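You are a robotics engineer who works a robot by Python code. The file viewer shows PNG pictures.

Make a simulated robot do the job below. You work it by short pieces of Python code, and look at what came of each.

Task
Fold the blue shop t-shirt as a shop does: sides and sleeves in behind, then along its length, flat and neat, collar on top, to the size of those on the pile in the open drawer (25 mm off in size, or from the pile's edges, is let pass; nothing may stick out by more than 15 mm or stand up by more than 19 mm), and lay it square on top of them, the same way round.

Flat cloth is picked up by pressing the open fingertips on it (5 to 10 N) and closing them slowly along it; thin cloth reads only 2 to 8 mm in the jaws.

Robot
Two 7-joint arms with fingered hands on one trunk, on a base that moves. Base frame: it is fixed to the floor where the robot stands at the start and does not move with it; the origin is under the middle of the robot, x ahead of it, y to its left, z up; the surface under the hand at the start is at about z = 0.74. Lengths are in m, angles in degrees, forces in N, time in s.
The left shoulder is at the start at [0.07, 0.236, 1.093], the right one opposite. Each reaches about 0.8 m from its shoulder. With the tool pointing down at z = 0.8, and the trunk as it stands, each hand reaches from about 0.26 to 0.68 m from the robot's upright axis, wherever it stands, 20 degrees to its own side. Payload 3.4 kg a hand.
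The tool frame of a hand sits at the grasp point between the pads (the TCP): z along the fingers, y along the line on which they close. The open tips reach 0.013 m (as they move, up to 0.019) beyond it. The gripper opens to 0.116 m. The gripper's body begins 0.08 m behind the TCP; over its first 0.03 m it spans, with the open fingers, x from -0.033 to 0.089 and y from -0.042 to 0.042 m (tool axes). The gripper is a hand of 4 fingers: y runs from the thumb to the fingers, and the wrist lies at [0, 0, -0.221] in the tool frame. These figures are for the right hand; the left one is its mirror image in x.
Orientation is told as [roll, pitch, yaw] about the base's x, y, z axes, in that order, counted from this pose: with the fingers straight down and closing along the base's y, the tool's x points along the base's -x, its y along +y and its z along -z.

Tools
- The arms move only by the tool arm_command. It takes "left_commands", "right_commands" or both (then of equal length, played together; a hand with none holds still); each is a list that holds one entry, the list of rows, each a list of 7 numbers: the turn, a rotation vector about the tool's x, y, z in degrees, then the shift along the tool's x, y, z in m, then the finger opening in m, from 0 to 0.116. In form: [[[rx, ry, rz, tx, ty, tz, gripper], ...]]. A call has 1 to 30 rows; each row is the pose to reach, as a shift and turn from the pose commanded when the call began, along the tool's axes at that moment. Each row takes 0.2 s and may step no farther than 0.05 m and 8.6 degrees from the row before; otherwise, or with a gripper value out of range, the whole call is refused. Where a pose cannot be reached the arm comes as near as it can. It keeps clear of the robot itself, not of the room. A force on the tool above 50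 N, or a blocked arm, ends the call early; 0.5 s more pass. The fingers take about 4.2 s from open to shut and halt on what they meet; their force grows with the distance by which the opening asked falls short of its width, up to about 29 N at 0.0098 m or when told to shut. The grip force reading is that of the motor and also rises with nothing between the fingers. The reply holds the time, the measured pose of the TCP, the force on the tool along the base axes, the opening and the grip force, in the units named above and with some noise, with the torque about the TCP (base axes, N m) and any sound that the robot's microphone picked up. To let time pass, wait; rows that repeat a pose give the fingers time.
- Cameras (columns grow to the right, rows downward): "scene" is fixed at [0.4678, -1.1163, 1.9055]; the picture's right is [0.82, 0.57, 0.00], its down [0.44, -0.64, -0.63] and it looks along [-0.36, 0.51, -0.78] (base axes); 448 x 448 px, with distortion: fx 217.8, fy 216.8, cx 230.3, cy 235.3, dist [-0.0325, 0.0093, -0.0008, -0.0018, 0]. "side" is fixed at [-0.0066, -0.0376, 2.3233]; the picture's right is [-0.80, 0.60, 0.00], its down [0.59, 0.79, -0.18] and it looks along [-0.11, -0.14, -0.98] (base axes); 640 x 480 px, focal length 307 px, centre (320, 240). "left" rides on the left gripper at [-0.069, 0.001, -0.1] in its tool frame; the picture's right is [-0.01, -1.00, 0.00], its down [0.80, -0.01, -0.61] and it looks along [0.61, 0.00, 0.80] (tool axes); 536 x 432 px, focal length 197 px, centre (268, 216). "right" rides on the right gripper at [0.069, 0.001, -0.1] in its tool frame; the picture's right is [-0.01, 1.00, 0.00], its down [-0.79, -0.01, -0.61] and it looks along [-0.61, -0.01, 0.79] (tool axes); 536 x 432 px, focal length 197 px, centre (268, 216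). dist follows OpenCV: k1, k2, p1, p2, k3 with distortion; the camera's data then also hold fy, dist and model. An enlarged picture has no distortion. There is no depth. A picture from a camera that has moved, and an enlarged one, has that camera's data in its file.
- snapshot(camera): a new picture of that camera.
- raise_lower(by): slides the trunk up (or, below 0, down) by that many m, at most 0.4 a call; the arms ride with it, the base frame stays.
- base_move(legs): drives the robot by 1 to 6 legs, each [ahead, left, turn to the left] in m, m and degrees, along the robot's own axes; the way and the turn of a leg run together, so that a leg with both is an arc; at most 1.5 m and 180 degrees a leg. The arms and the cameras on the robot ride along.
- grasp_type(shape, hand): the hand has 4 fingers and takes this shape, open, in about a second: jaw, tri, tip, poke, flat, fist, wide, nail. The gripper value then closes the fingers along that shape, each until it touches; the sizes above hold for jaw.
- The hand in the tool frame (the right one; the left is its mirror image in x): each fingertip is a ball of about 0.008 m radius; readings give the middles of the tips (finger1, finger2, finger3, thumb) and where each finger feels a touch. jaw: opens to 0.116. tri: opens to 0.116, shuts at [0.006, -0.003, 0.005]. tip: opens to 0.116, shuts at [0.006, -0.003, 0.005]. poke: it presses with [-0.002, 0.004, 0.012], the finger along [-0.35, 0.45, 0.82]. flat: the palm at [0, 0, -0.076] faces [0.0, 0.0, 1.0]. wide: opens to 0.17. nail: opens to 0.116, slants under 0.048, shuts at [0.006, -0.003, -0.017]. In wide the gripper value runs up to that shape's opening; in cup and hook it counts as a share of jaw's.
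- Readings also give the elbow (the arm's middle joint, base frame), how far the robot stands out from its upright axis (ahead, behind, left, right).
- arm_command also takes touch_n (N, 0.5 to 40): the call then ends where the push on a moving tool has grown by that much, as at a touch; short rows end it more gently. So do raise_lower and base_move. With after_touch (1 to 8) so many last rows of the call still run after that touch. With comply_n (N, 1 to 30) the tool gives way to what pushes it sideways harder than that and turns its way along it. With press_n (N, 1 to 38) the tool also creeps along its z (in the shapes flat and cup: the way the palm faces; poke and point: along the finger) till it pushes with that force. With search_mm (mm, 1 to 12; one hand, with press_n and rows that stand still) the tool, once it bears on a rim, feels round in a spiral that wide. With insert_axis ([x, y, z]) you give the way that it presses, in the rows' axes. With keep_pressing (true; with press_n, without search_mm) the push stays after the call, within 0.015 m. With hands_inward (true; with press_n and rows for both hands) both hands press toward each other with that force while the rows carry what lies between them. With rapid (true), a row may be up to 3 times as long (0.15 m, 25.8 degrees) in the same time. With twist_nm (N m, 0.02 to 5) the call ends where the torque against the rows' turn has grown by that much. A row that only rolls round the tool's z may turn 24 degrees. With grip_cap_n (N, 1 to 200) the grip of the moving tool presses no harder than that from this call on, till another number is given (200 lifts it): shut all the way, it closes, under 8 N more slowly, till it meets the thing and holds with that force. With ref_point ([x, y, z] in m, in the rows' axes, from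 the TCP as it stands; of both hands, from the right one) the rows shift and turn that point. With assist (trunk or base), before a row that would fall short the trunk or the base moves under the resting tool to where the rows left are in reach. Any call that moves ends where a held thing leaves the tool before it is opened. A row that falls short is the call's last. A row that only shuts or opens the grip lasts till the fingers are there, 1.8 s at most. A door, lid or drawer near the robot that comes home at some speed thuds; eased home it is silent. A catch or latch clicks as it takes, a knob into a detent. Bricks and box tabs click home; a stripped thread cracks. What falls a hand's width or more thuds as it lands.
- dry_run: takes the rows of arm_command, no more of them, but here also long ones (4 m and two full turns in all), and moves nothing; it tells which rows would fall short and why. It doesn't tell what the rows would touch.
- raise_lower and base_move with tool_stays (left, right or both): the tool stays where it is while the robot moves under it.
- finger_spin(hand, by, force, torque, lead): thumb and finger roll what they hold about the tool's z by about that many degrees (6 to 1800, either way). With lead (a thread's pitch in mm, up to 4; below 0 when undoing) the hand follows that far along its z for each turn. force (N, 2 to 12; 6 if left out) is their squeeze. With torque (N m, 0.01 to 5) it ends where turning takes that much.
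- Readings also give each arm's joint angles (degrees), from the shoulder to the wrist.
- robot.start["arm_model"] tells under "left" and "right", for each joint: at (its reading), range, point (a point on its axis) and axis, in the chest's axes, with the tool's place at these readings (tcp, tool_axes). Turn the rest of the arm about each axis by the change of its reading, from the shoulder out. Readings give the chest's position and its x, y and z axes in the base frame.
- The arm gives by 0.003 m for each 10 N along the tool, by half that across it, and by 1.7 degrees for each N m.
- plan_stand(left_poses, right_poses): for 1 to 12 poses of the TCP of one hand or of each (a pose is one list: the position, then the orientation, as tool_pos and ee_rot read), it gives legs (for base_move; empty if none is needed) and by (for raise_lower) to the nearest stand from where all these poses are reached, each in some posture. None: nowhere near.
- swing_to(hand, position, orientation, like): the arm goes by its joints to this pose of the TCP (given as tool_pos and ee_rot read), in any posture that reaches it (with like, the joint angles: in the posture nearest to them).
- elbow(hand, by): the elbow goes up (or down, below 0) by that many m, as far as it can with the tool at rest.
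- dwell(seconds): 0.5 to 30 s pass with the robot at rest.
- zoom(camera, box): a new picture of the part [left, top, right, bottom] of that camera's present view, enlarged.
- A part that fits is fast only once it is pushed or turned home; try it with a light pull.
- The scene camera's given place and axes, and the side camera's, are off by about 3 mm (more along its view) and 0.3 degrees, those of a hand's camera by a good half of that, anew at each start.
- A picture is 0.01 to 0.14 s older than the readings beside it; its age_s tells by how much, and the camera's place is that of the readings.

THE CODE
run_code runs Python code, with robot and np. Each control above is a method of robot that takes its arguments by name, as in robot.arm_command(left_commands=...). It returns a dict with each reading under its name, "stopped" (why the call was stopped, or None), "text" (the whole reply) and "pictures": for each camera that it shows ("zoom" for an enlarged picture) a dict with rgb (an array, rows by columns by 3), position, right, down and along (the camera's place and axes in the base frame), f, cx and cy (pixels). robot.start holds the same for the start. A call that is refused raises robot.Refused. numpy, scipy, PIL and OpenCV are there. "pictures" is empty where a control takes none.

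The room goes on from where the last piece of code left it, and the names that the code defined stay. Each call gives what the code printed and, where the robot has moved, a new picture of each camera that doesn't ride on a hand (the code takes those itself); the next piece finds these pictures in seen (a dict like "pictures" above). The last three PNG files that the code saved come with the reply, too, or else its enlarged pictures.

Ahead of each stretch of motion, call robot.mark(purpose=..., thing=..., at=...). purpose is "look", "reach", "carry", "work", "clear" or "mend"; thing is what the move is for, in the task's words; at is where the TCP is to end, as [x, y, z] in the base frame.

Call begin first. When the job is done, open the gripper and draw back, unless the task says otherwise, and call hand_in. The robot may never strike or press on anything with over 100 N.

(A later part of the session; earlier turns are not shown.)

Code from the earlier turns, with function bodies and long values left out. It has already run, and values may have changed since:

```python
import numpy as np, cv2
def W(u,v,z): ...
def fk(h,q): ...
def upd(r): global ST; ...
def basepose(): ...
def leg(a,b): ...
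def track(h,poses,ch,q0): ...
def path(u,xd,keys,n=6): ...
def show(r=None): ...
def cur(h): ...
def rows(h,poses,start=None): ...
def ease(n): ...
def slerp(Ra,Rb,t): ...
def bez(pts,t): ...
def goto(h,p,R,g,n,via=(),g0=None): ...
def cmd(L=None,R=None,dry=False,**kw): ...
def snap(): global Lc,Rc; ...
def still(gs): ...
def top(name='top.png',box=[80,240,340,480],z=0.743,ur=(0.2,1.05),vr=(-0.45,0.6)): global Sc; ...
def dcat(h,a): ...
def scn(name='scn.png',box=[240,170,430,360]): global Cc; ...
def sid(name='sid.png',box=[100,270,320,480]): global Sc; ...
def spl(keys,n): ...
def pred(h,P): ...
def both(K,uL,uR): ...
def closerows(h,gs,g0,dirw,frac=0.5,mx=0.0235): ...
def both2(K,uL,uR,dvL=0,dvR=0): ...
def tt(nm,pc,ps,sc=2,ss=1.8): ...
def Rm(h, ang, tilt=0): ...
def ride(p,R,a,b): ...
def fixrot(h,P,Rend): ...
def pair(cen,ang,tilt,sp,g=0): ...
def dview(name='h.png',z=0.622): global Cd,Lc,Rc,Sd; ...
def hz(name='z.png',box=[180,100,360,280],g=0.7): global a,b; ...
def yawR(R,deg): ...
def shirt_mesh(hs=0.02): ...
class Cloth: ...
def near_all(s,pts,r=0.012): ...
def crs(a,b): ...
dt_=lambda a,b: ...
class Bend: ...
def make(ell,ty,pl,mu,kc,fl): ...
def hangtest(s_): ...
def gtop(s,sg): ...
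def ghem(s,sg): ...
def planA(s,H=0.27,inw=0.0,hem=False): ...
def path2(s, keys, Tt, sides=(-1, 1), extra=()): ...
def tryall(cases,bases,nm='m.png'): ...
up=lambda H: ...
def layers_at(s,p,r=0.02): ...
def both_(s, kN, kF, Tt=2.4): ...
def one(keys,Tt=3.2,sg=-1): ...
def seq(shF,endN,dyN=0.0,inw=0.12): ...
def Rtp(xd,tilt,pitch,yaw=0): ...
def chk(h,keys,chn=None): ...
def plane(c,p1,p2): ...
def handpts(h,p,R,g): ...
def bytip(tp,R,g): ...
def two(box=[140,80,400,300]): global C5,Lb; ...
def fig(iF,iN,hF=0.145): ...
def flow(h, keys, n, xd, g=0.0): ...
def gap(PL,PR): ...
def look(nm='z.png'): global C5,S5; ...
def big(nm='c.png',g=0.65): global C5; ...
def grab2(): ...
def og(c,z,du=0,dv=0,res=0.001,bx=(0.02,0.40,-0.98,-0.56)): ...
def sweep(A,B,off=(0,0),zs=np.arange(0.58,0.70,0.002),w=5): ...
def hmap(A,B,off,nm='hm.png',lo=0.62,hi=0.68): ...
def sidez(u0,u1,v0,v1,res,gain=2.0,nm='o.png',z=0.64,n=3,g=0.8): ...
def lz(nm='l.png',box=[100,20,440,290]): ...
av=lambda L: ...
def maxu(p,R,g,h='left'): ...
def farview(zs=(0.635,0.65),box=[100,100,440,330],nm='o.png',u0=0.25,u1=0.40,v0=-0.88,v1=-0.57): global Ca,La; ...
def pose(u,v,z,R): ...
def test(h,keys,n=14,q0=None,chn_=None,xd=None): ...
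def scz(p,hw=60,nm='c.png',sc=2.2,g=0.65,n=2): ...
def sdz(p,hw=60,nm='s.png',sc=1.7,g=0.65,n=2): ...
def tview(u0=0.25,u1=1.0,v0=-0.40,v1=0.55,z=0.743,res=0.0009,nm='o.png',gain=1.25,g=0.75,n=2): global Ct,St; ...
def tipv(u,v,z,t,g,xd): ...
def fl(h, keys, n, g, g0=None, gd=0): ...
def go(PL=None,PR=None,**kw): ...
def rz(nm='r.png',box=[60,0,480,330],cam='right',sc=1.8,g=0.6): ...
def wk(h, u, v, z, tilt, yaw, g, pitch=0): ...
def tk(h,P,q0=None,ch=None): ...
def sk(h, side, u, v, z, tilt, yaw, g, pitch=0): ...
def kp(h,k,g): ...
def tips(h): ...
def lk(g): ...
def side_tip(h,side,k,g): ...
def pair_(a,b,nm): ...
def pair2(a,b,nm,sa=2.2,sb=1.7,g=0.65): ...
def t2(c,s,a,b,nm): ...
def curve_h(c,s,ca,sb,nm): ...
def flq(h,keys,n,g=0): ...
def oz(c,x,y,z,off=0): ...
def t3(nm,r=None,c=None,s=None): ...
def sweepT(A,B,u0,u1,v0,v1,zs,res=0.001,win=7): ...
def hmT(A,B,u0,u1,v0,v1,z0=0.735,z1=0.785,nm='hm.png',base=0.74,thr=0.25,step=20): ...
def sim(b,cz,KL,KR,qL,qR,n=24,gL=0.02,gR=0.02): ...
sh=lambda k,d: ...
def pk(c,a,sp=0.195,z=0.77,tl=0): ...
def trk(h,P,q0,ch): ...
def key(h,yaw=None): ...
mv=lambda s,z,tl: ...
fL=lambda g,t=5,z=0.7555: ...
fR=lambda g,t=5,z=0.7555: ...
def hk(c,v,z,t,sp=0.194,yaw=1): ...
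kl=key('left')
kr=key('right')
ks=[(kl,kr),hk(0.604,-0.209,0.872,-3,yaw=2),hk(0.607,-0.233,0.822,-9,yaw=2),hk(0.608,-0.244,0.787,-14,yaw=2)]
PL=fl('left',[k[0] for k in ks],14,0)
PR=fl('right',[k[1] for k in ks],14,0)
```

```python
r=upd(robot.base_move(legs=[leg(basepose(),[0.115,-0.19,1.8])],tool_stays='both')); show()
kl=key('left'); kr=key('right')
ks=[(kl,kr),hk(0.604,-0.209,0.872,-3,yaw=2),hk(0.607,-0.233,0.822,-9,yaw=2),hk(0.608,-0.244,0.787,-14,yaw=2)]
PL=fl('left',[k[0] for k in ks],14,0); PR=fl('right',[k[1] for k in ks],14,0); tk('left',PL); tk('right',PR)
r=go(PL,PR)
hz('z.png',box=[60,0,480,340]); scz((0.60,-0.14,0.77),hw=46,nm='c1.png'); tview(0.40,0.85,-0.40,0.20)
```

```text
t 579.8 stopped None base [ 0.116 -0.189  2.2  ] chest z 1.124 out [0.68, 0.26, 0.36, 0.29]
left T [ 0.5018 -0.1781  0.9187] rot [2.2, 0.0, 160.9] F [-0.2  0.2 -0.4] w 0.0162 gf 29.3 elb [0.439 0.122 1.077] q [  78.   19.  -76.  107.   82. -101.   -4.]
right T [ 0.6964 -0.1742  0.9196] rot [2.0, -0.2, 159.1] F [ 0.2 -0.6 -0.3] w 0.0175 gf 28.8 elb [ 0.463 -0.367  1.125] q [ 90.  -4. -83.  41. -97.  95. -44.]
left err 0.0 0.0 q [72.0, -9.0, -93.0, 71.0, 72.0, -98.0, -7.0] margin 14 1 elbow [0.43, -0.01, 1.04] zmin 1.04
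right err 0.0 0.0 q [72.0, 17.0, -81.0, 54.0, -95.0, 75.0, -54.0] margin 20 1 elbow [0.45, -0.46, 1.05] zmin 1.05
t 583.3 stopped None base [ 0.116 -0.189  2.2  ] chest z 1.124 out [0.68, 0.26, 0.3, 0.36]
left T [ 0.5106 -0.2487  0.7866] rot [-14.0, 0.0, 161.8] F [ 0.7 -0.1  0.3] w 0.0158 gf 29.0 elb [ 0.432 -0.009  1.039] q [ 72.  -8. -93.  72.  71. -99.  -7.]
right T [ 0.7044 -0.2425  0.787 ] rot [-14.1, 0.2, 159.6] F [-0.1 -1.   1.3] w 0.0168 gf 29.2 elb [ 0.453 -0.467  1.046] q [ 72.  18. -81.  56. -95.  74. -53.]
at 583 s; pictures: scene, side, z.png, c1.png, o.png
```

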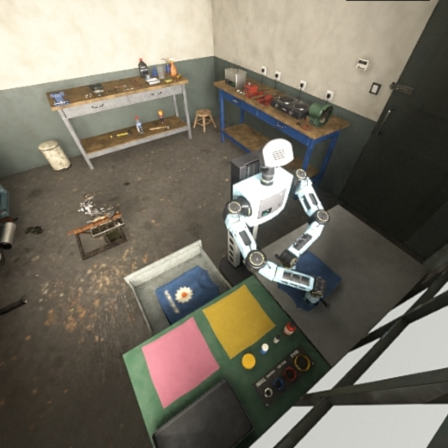

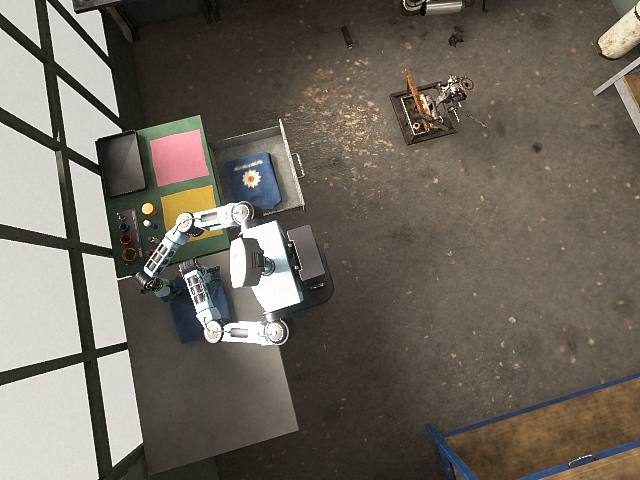

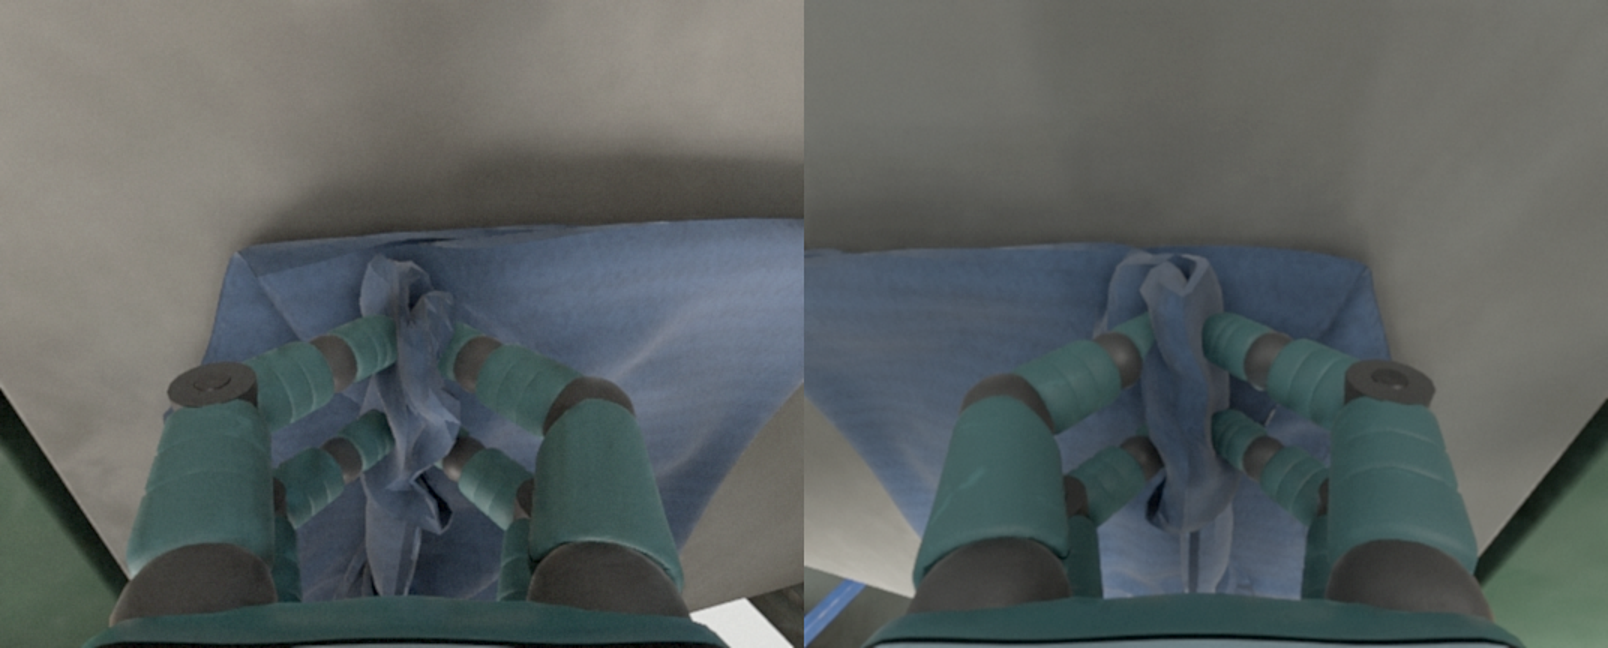

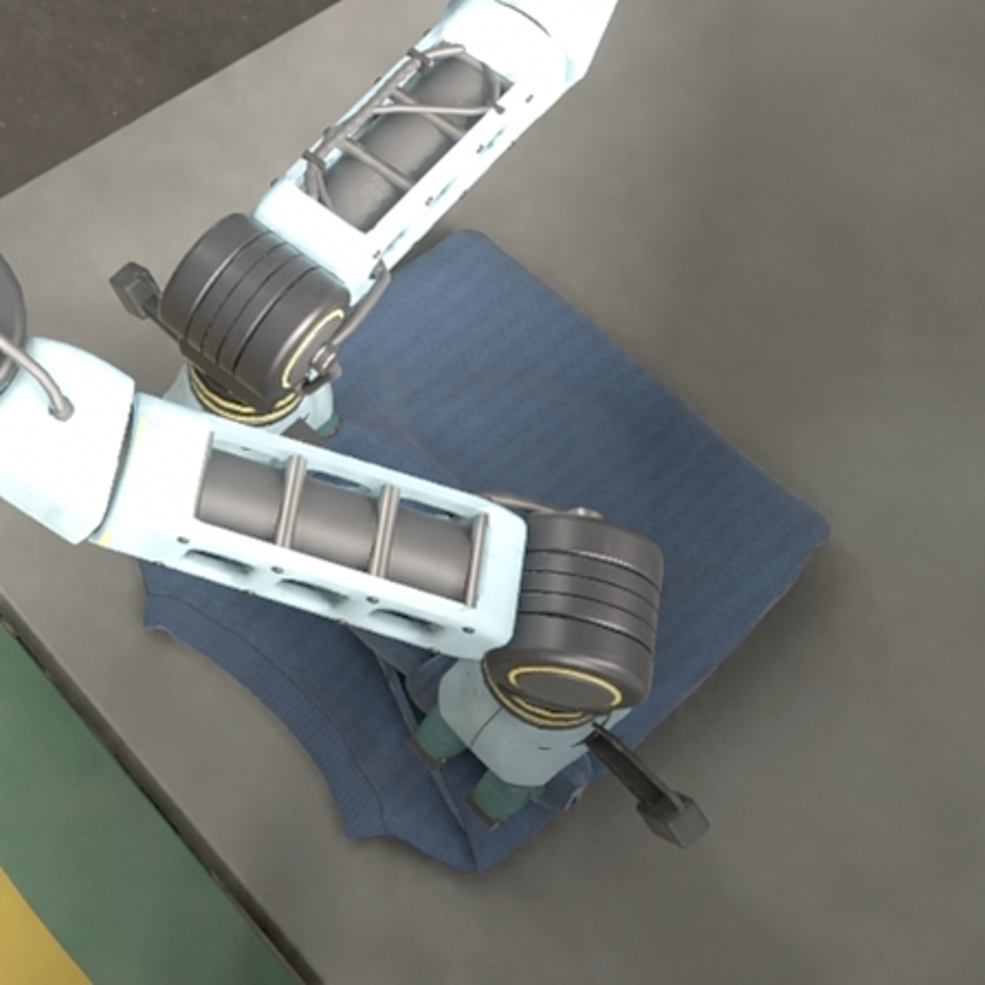

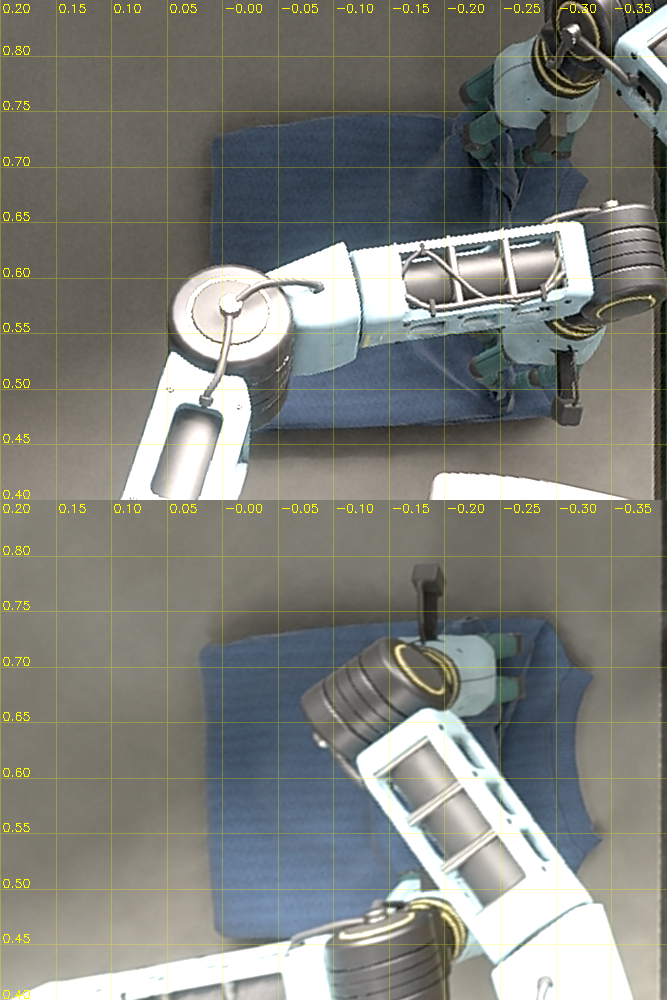

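```python
kl=key('left'); kr=key('right')
ks=[(kl,kr),hk(0.607,-0.229,0.812,-12,yaw=1.5),hk(0.606,-0.214,0.812,-12,yaw=1),hk(0.607,-0.222,0.785,-15,yaw=1)]
PL=fl('left',[k[0] for k in ks],11,0); PR=fl('right',[k[1] for k in ks],11,0)
r=go(PL,PR)
hz('z.png',box=[60,0,480,340]); scz((0.60,-0.14,0.77),hw=46,nm='c1.png'); tview(0.40,0.85,-0.40,0.20)
```

```text
t 586.2 stopped None base [ 0.116 -0.189  2.2  ] chest z 1.125 out [0.68, 0.26, 0.29, 0.35]
left T [ 0.5101 -0.2231  0.7851] rot [-15.0, 0.1, 160.8] F [-0.1  0.2  0.2] w 0.0158 gf 29.5 elb [0.436 0.013 1.04 ] q [ 72.  -4. -94.  78.  71. -99.  -7.]
right T [ 0.7042 -0.2196  0.7852] rot [-15.0, 0.0, 158.8] F [ 0.5 -1.1 -0.2] w 0.0168 gf 28.8 elb [ 0.455 -0.451  1.045] q [ 72.  14. -81.  53. -95.  74. -52.]
at 587 s; pictures: scene, side, z.png, c1.png, o.png
```

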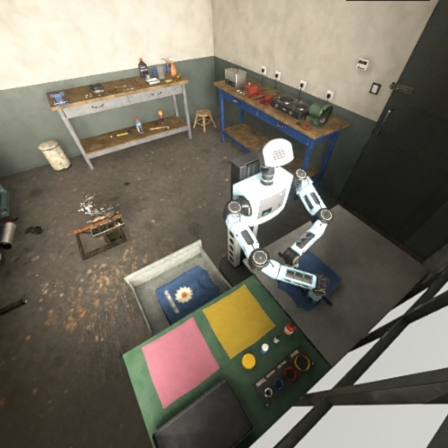

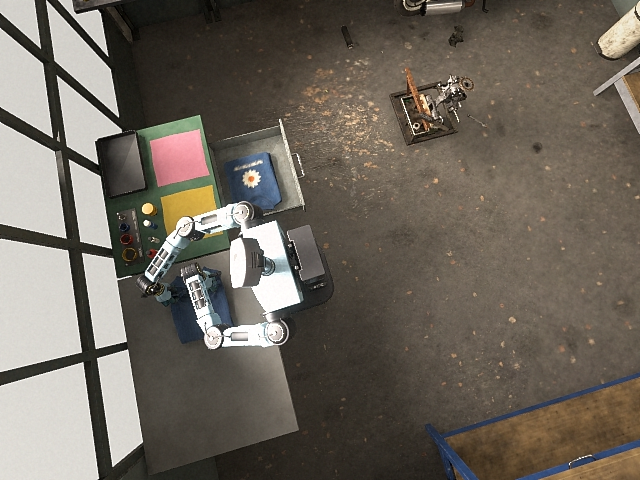

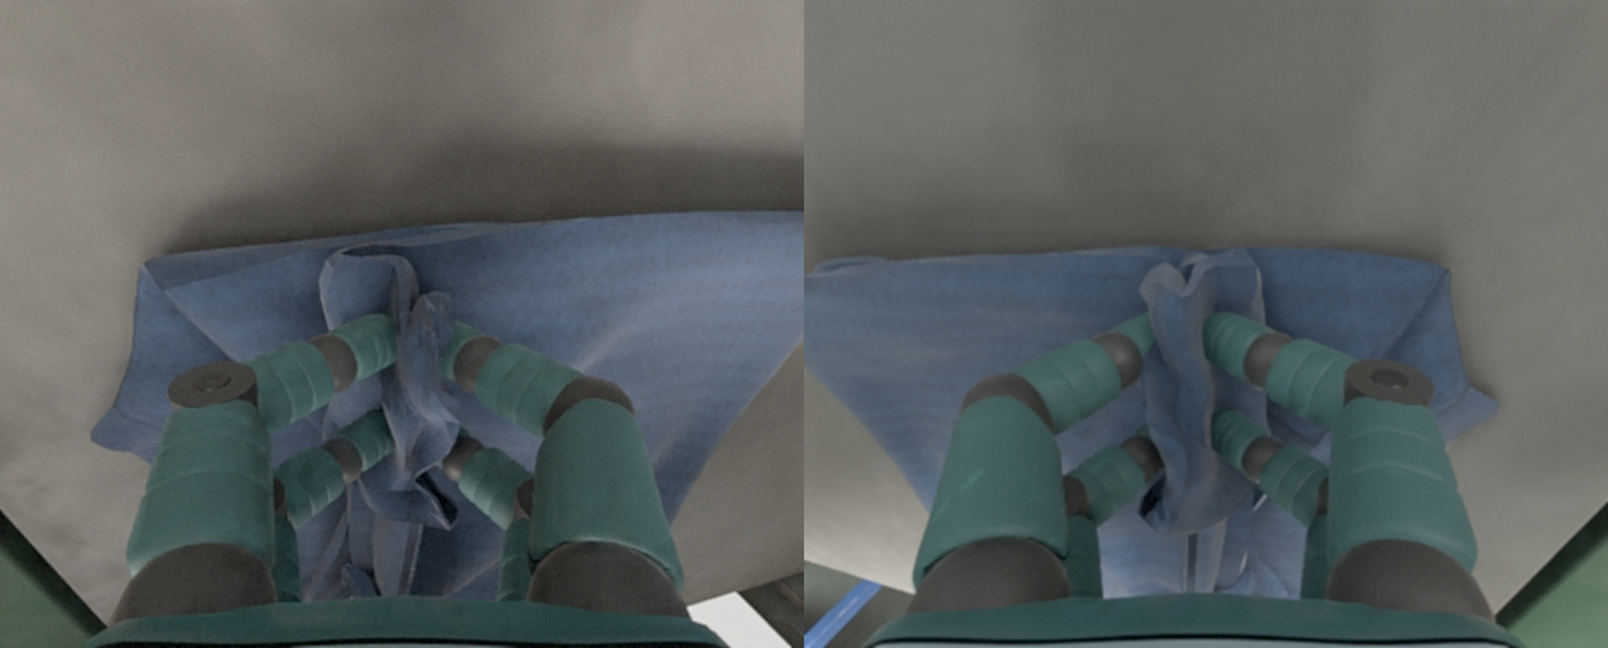

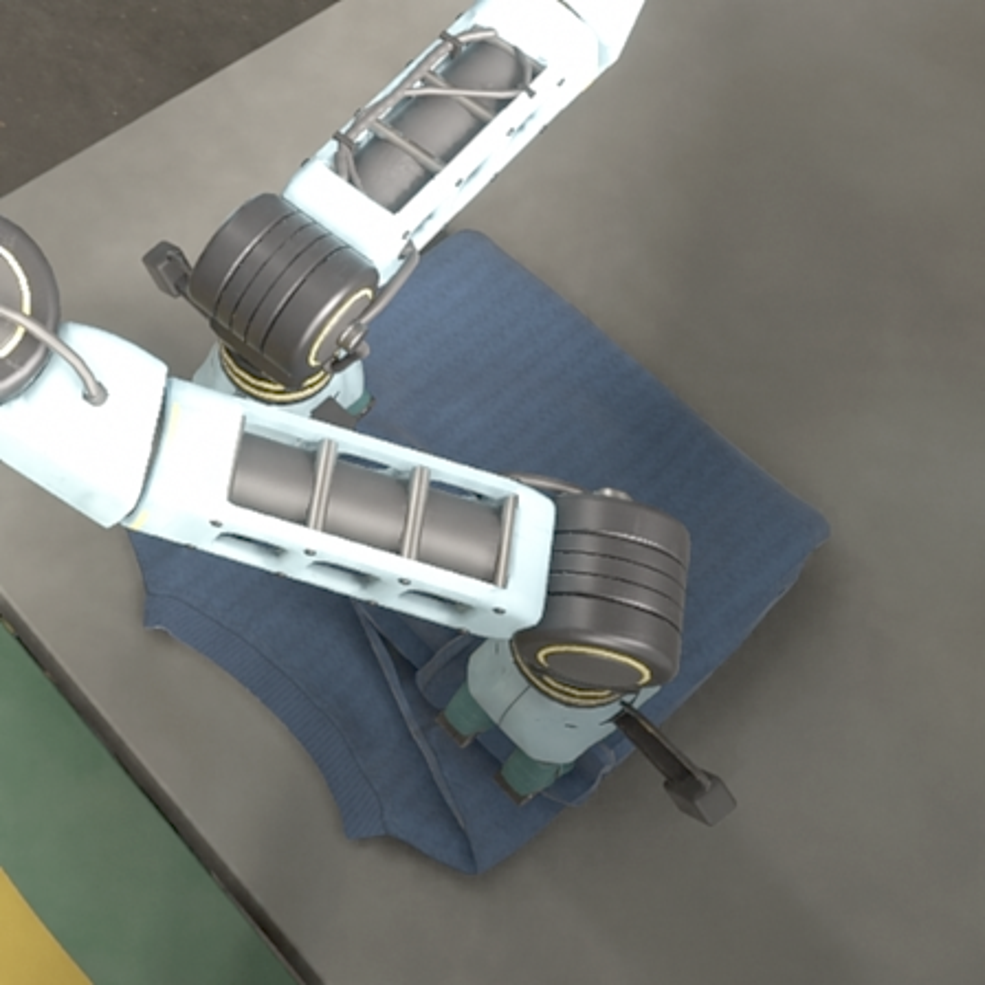

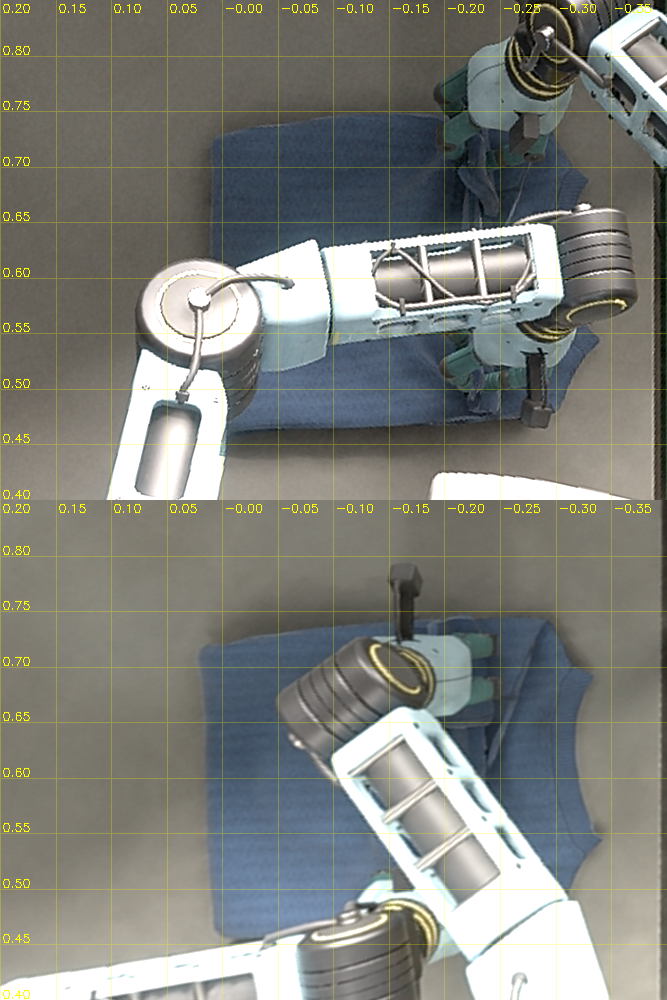

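```python
dview(z=0.62)
```

```text
at 587 s; pictures: h.png
```

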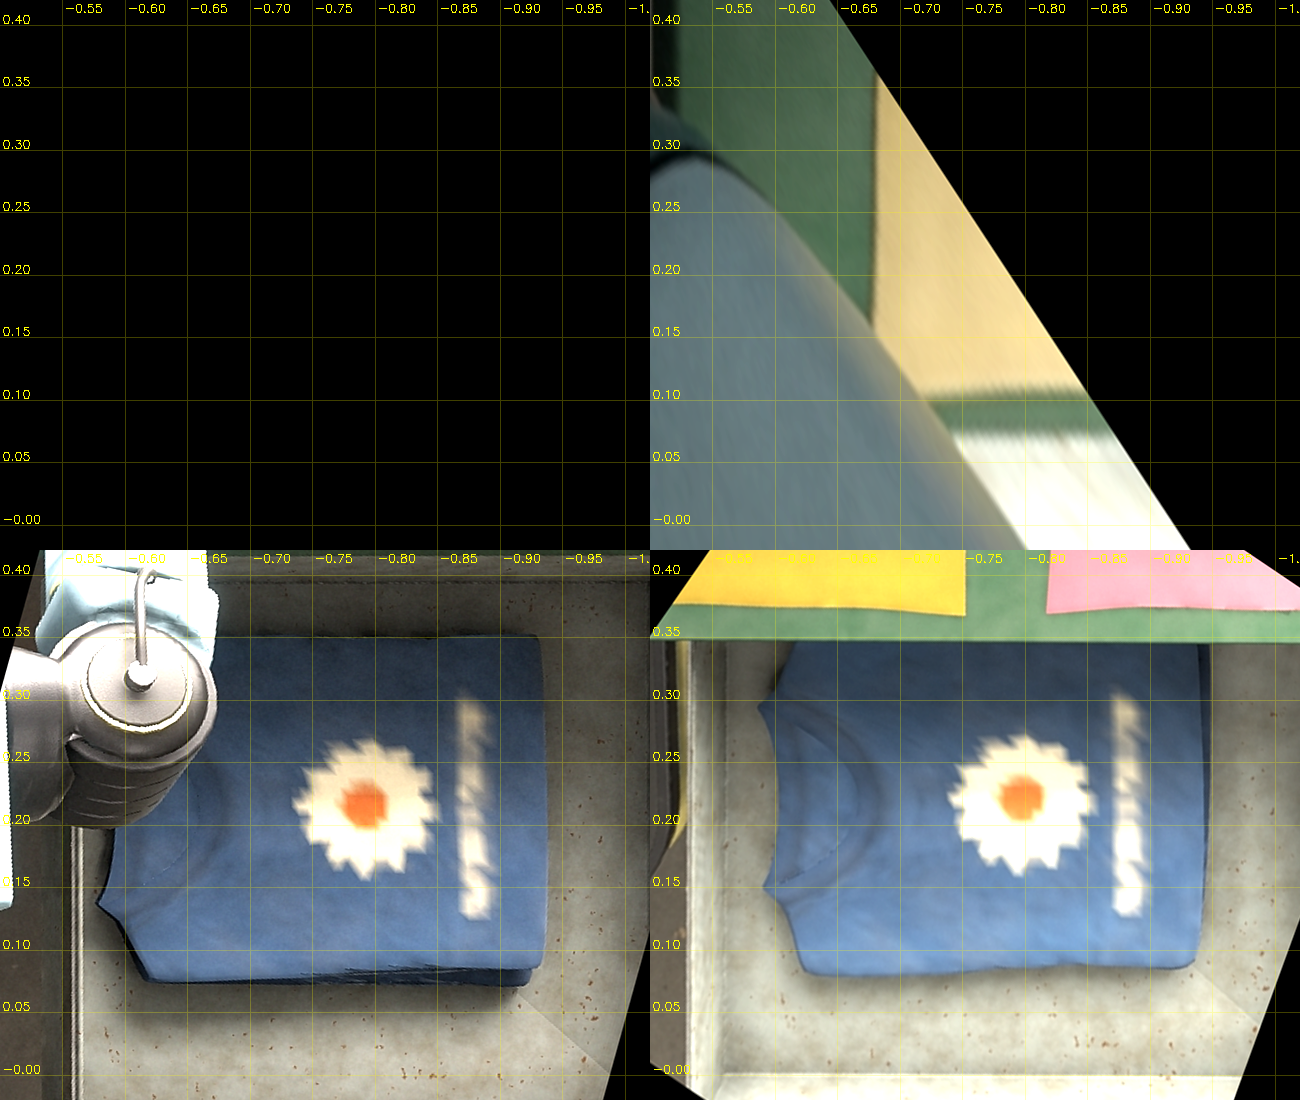

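```python
robot.mark(purpose='mend',thing='blue shop t-shirt',at=list(W(0.704,-0.22,0.785)))
kl=key('left'); kr=key('right')
ks=[(kl,kr),hk(0.607,-0.222,0.835,-13,yaw=1.5),hk(0.605,-0.18,0.90,-8,yaw=2),hk(0.603,-0.105,0.935,-3,yaw=2)]
PL=fl('left',[k[0] for k in ks],16,0); PR=fl('right',[k[1] for k in ks],16,0)
r=go(PL,PR)
hz('z.png',box=[60,0,480,340]); scz((0.60,-0.14,0.77),hw=46,nm='c1.png'); tview(0.40,0.85,-0.40,0.20)
```

```text
Traceback (most recent call last):
  File "code239", line 5, in <module>
    r=go(PL,PR)
  File "code176", line 15, in go
    assert tx.startswith('every row'),tx[:400]
           ~~~~~~~~~~~~~^^^^^^^^^^^^^
AssertionError: right hand would fall short: row 14, 15, 16 (row 14: the arm is stretched; short by 0.004 m and 0.0 degrees; no clear posture reaches the last pose from here; it does with the base 0.1 m ahead and 0.0 to the left; it does with the tool turned by [6.0, -14.0, -1.0] degrees about the base axes; with assist the robot looks for a place from which the rows are in reach)
left fingertips at the last pose
at 587 s; pictures: scene, side
```

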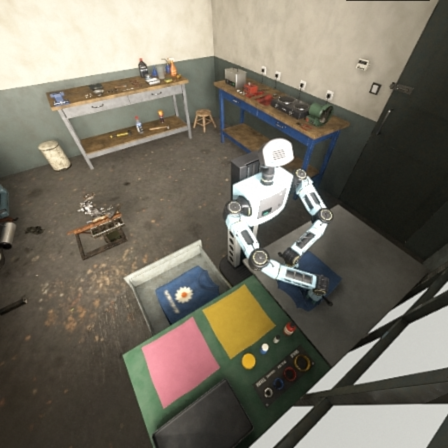

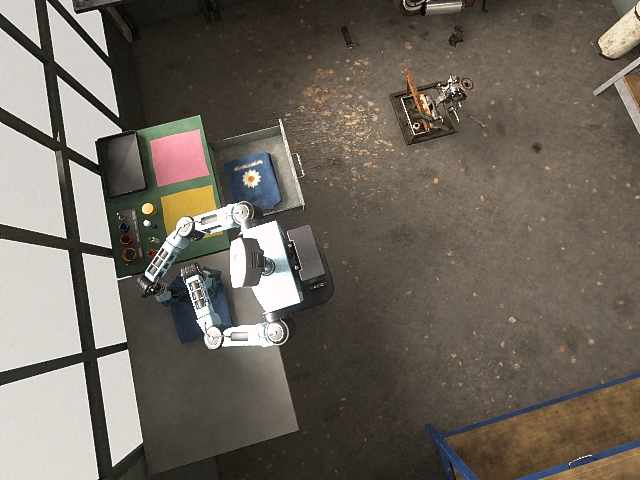

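```python
ks=[(kl,kr),hk(0.607,-0.222,0.835,-16,yaw=1.5),hk(0.605,-0.18,0.90,-18,yaw=2),hk(0.603,-0.105,0.935,-20,yaw=2)]
PL=fl('left',[k[0] for k in ks],16,0); PR=fl('right',[k[1] for k in ks],16,0); tk('left',PL); tk('right',PR)
r=go(PL,PR)
hz('z.png',box=[60,0,480,340]); scz((0.60,-0.14,0.77),hw=46,nm='c1.png'); tview(0.40,0.85,-0.40,0.20)
```

```text
left err 0.0 0.0 q [88.0, 17.0, -85.0, 102.0, 87.0, -115.0, -4.0] margin 0 5 elbow [0.45, 0.11, 1.12] zmin 1.04
right err 0.0 0.0 q [86.0, -4.0, -75.0, 39.0, -89.0, 83.0, -47.0] margin 19 1 elbow [0.46, -0.37, 1.12] zmin 1.05
t 591.3 stopped None base [ 0.116 -0.189  2.2  ] chest z 1.1241 out [0.68, 0.26, 0.34, 0.29]
left T [ 0.5066 -0.1092  0.9358] rot [-20.1, -0.3, 161.7] F [-0.3 -0.4 -0.5] w 0.0155 gf 28.6 elb [0.438 0.108 1.189] q [ 105.   16. -101.  102.  101. -100.   -5.]
right T [ 0.6998 -0.1018  0.935 ] rot [-19.6, 0.1, 159.8] F [ 0.8 -1.2 -0.2] w 0.0165 gf 28.8 elb [ 0.464 -0.37   1.115] q [ 86.  -3. -75.  41. -90.  83. -46.]
at 593 s; pictures: scene, side, z.png, c1.png, o.png
```

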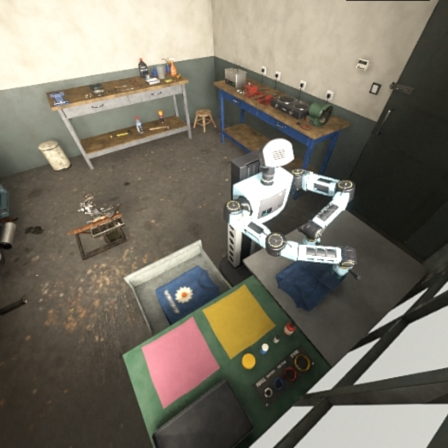

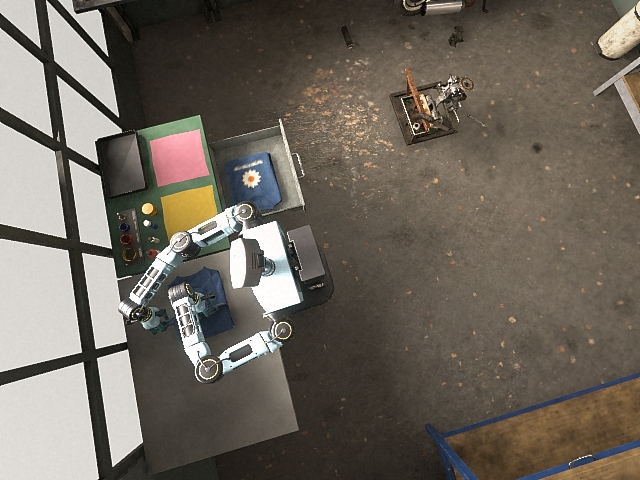

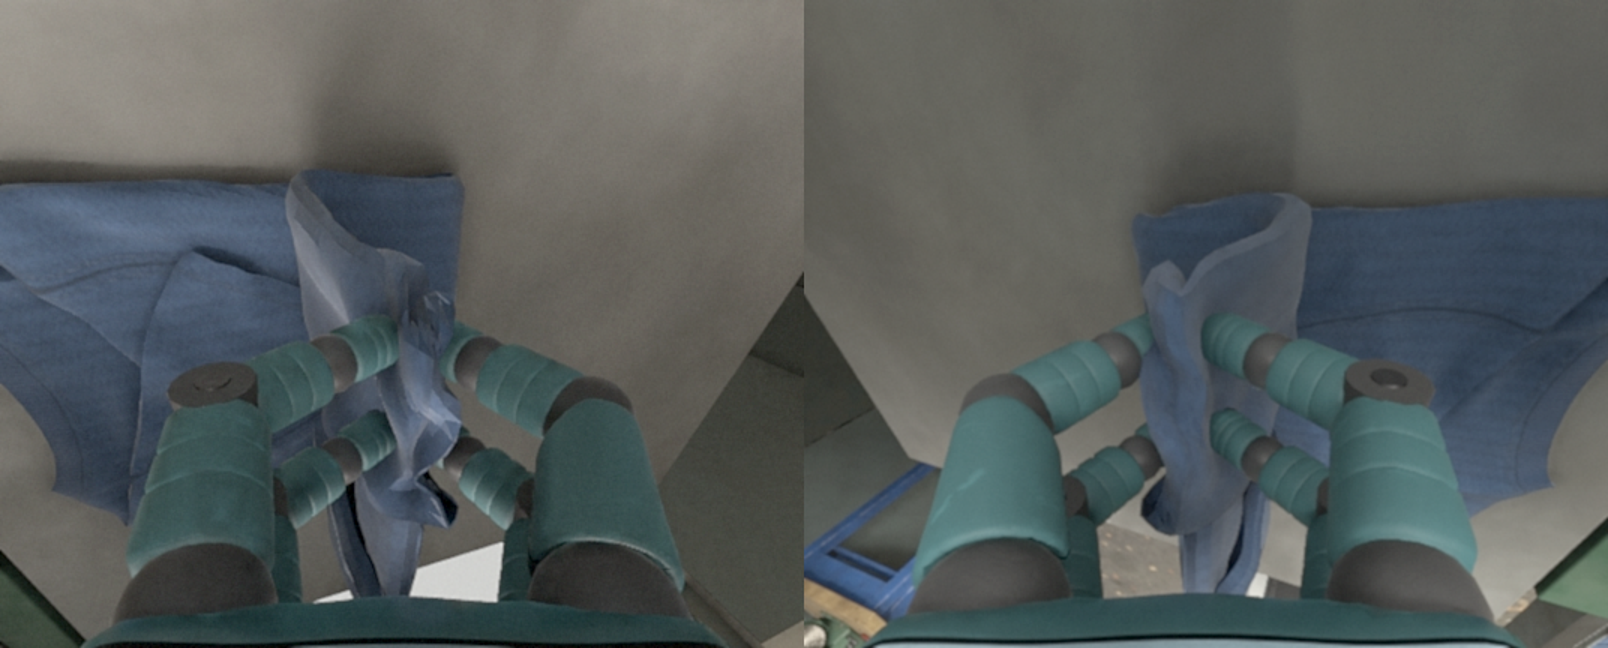

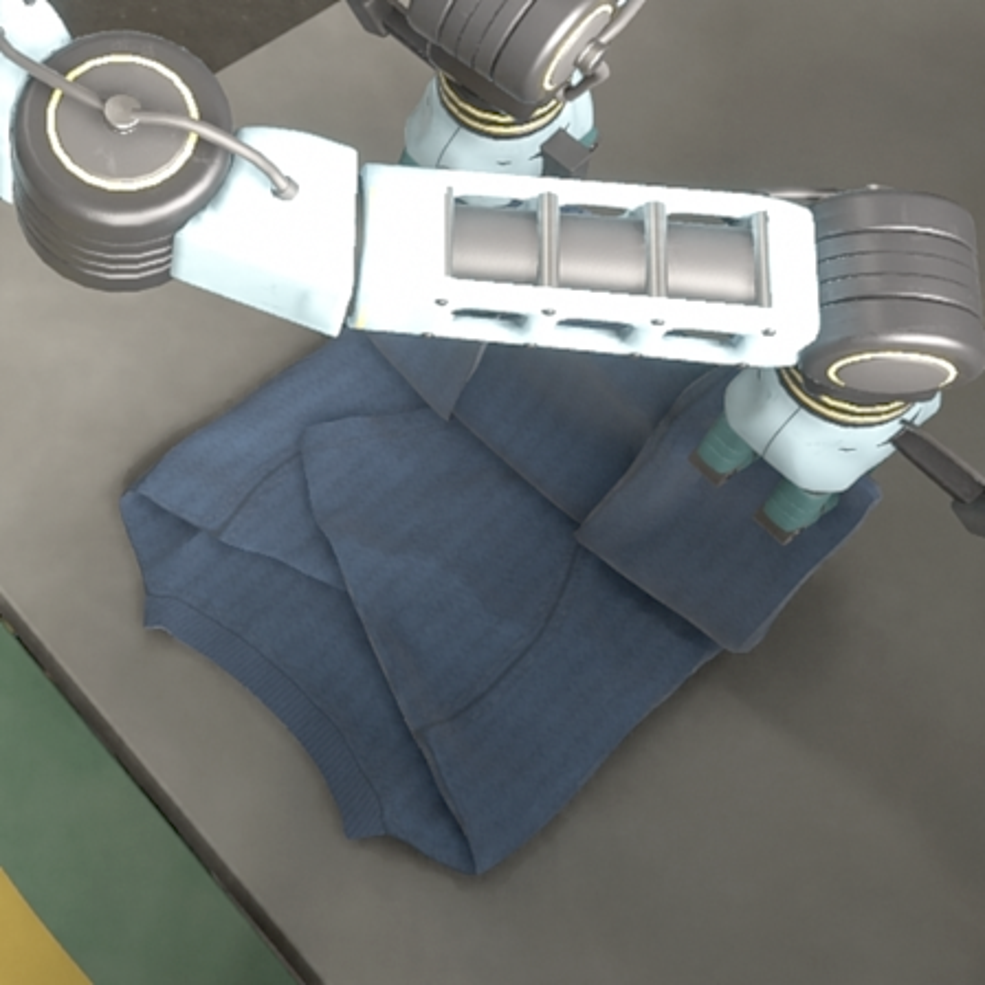

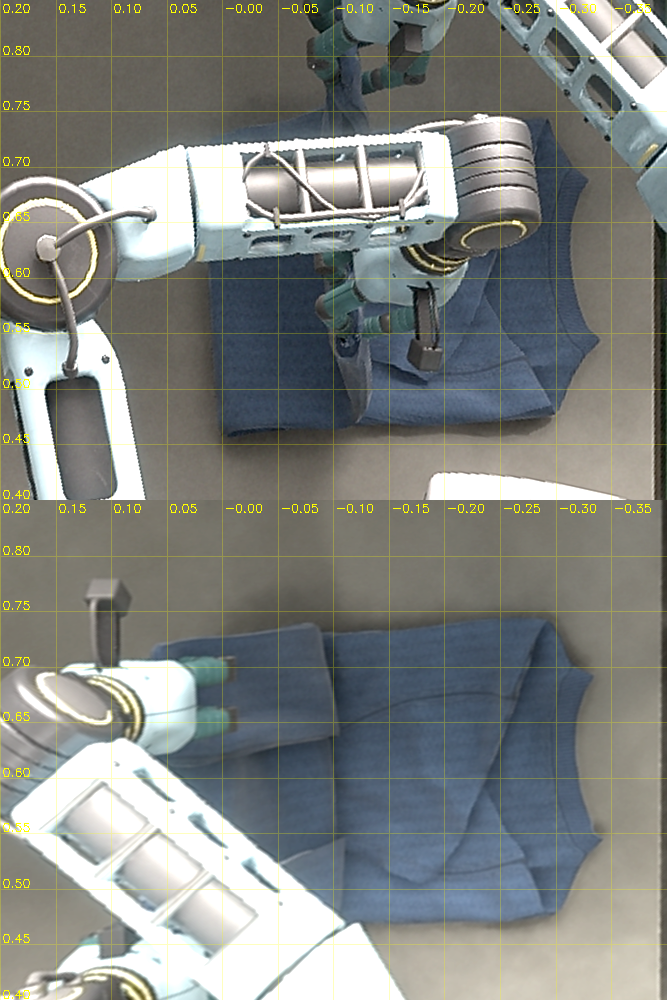

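```python
kl=key('left'); kr=key('right')
ks=[(kl,kr),hk(0.602,-0.107,0.968,-17,yaw=2)]
PL=fl('left',[k[0] for k in ks],4,0); PR=fl('right',[k[1] for k in ks],4,0)
r=go(PL,PR)
b0=basepose()
r=upd(robot.base_move(legs=[leg(b0,[b0[0]-0.005,b0[1]+0.175,b0[2]])])); show()
hz('z.png',box=[60,0,480,340]); scz((0.60,-0.10,0.80),hw=50,nm='c1.png'); tview(0.40,0.85,-0.40,0.20)
```

```text
t 594.7 stopped None base [ 0.116 -0.189  2.2  ] chest z 1.1241 out [0.68, 0.26, 0.35, 0.29]
left T [ 0.5054 -0.1099  0.9674] rot [-17.0, -0.1, 161.6] F [ 0.3 -0.4 -0.3] w 0.0155 gf 28.9 elb [0.432 0.12  1.2  ] q [ 107.   19.  -97.  104.  104. -102.   -6.]
right T [ 0.6998 -0.1034  0.968 ] rot [-17.4, -0.3, 159.7] F [ 0.2 -1.8  0.2] w 0.0165 gf 28.8 elb [ 0.46  -0.355  1.137] q [ 91.  -6. -75.  36. -89.  88. -47.]
t 596.7 stopped None base [ 0.105 -0.011  1.9  ] chest z 1.1241 out [0.68, 0.26, 0.35, 0.29]
left T [0.5007 0.0659 0.9674] rot [-16.9, -0.1, 161.6] F [ 0.  -0.1  0. ] w 0.0155 gf 28.9 elb [0.428 0.296 1.2  ] q [ 107.   19.  -97.  104.  104. -102.   -6.]
right T [0.6949 0.072  0.968 ] rot [-17.3, -0.3, 159.6] F [ 0.3 -0.8  0.4] w 0.0165 gf 29.1 elb [ 0.456 -0.181  1.137] q [ 91.  -6. -75.  36. -89.  88. -47.]
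at 598 s; pictures: scene, side, z.png, c1.png, o.png
```

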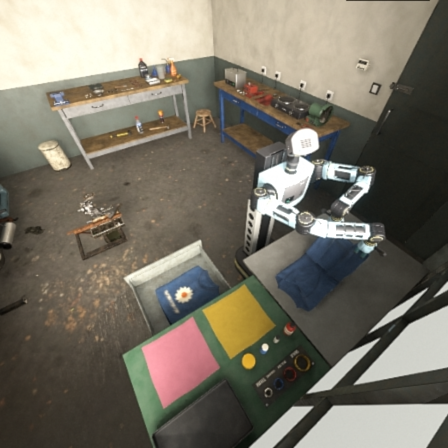

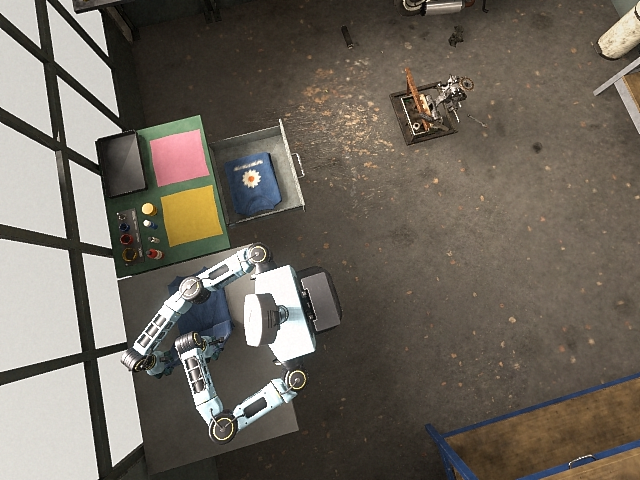

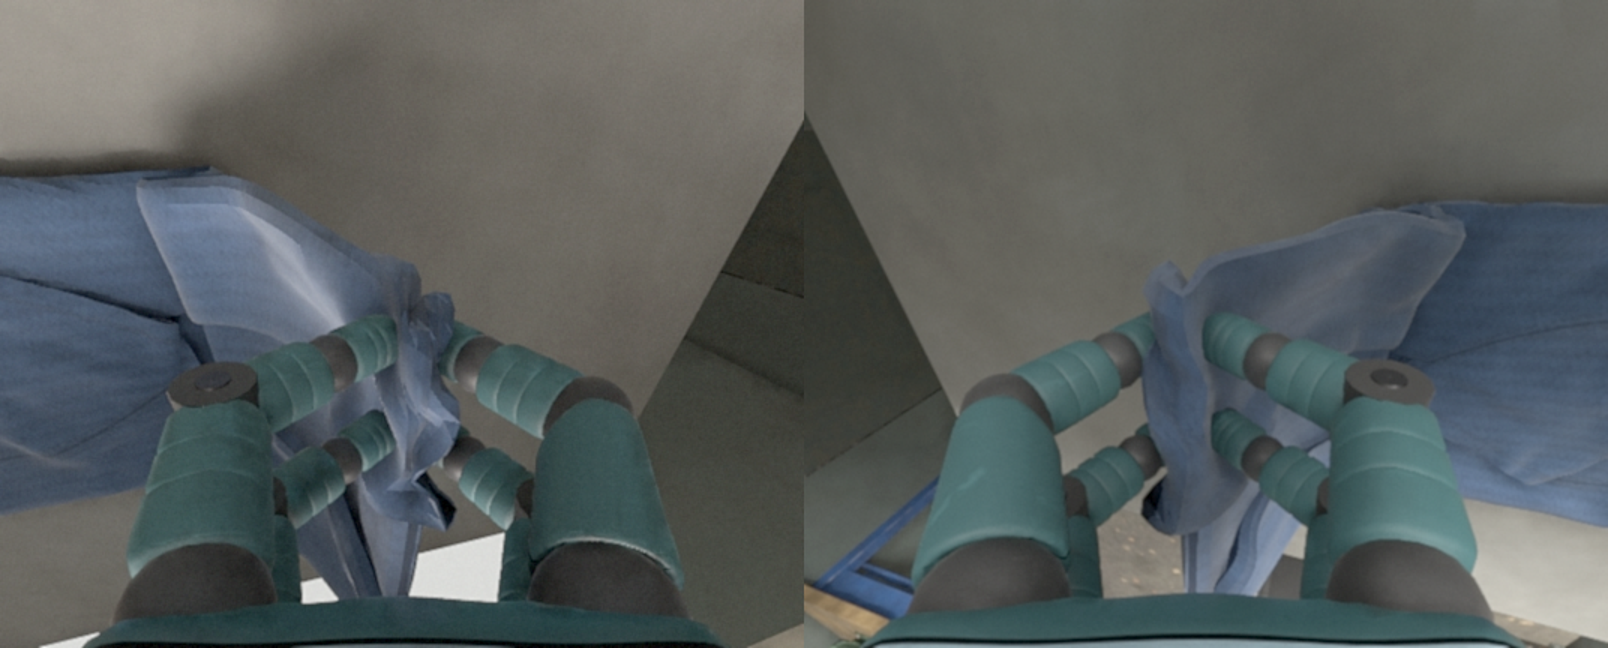

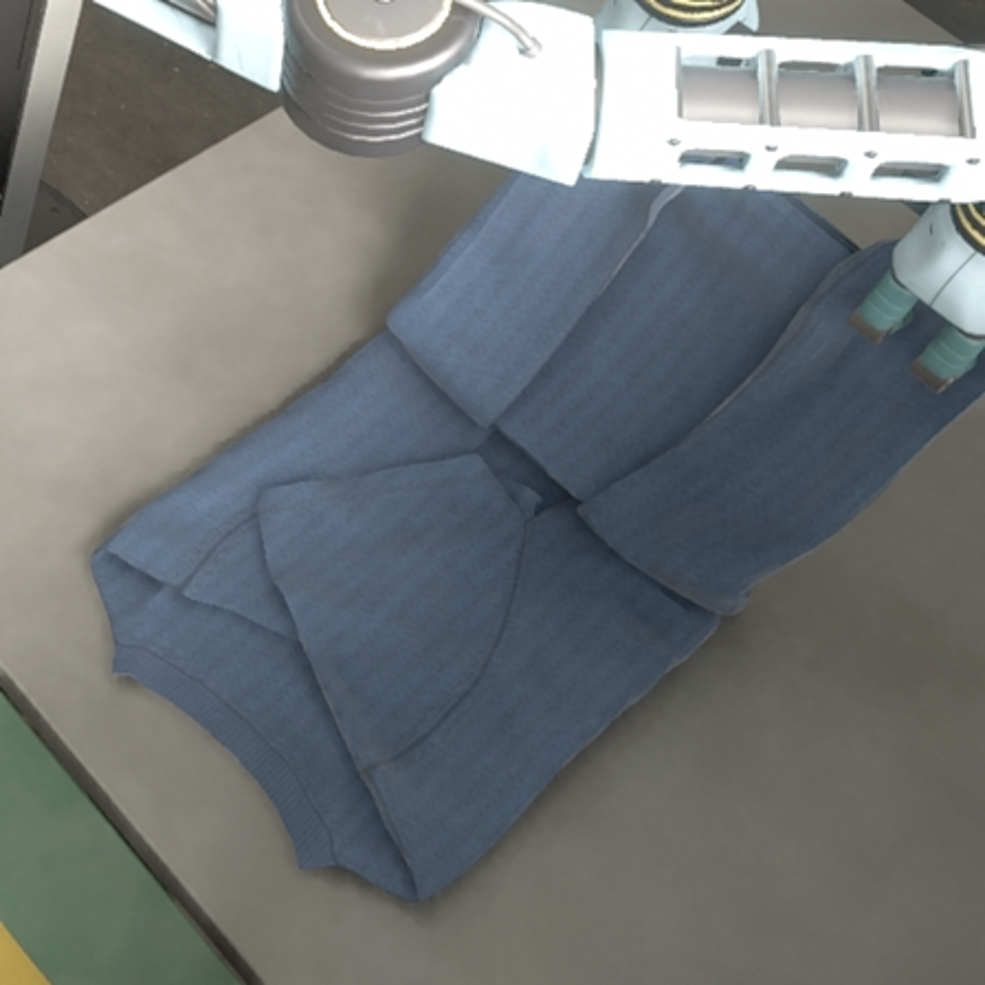

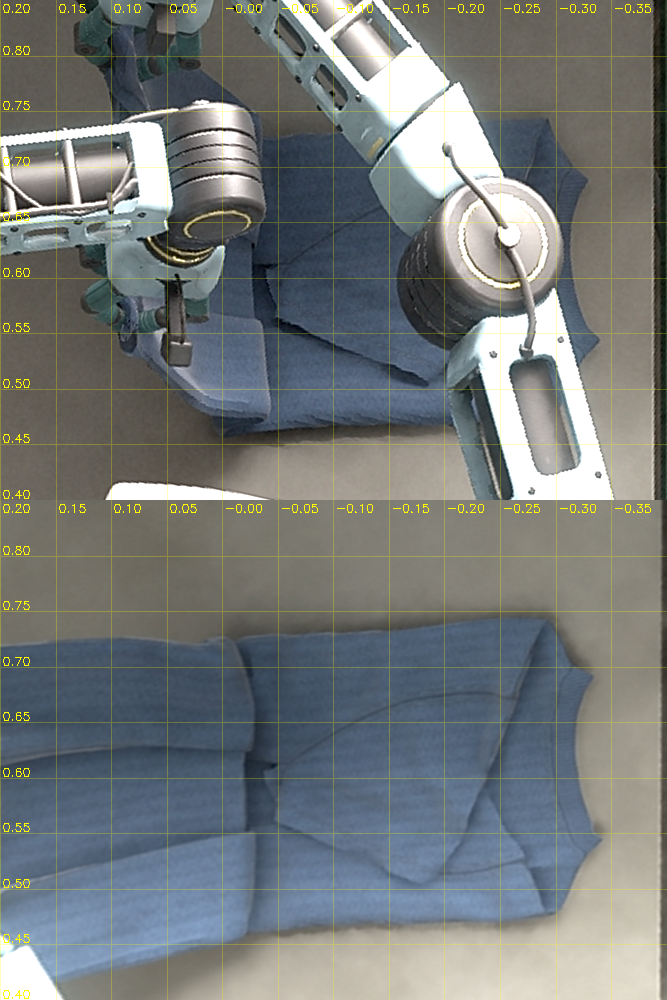

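```python
b0=basepose()
r=upd(robot.base_move(legs=[leg(b0,[b0[0]-0.003,b0[1]+0.095,b0[2]])])); show()
hz('z.png',box=[60,0,480,340]); scz((0.60,-0.06,0.80),hw=50,nm='c1.png'); tview(0.40,0.85,-0.40,0.20)
```

```text
t 599.8 stopped None base [0.106 0.081 1.8  ] chest z 1.1241 out [0.68, 0.26, 0.35, 0.29]
left T [0.4976 0.1585 0.9675] rot [-17.0, -0.1, 161.6] F [ 0.1  0.1 -0.4] w 0.0155 gf 28.8 elb [0.424 0.39  1.2  ] q [ 107.   19.  -97.  104.  104. -102.   -6.]
right T [0.692  0.1646 0.9682] rot [-17.4, -0.3, 159.6] F [ 0.4 -1.5  0.2] w 0.0165 gf 29.3 elb [ 0.452 -0.087  1.137] q [ 91.  -6. -75.  36. -89.  88. -47.]
at 600 s; pictures: scene, side, z.png, c1.png, o.png
```

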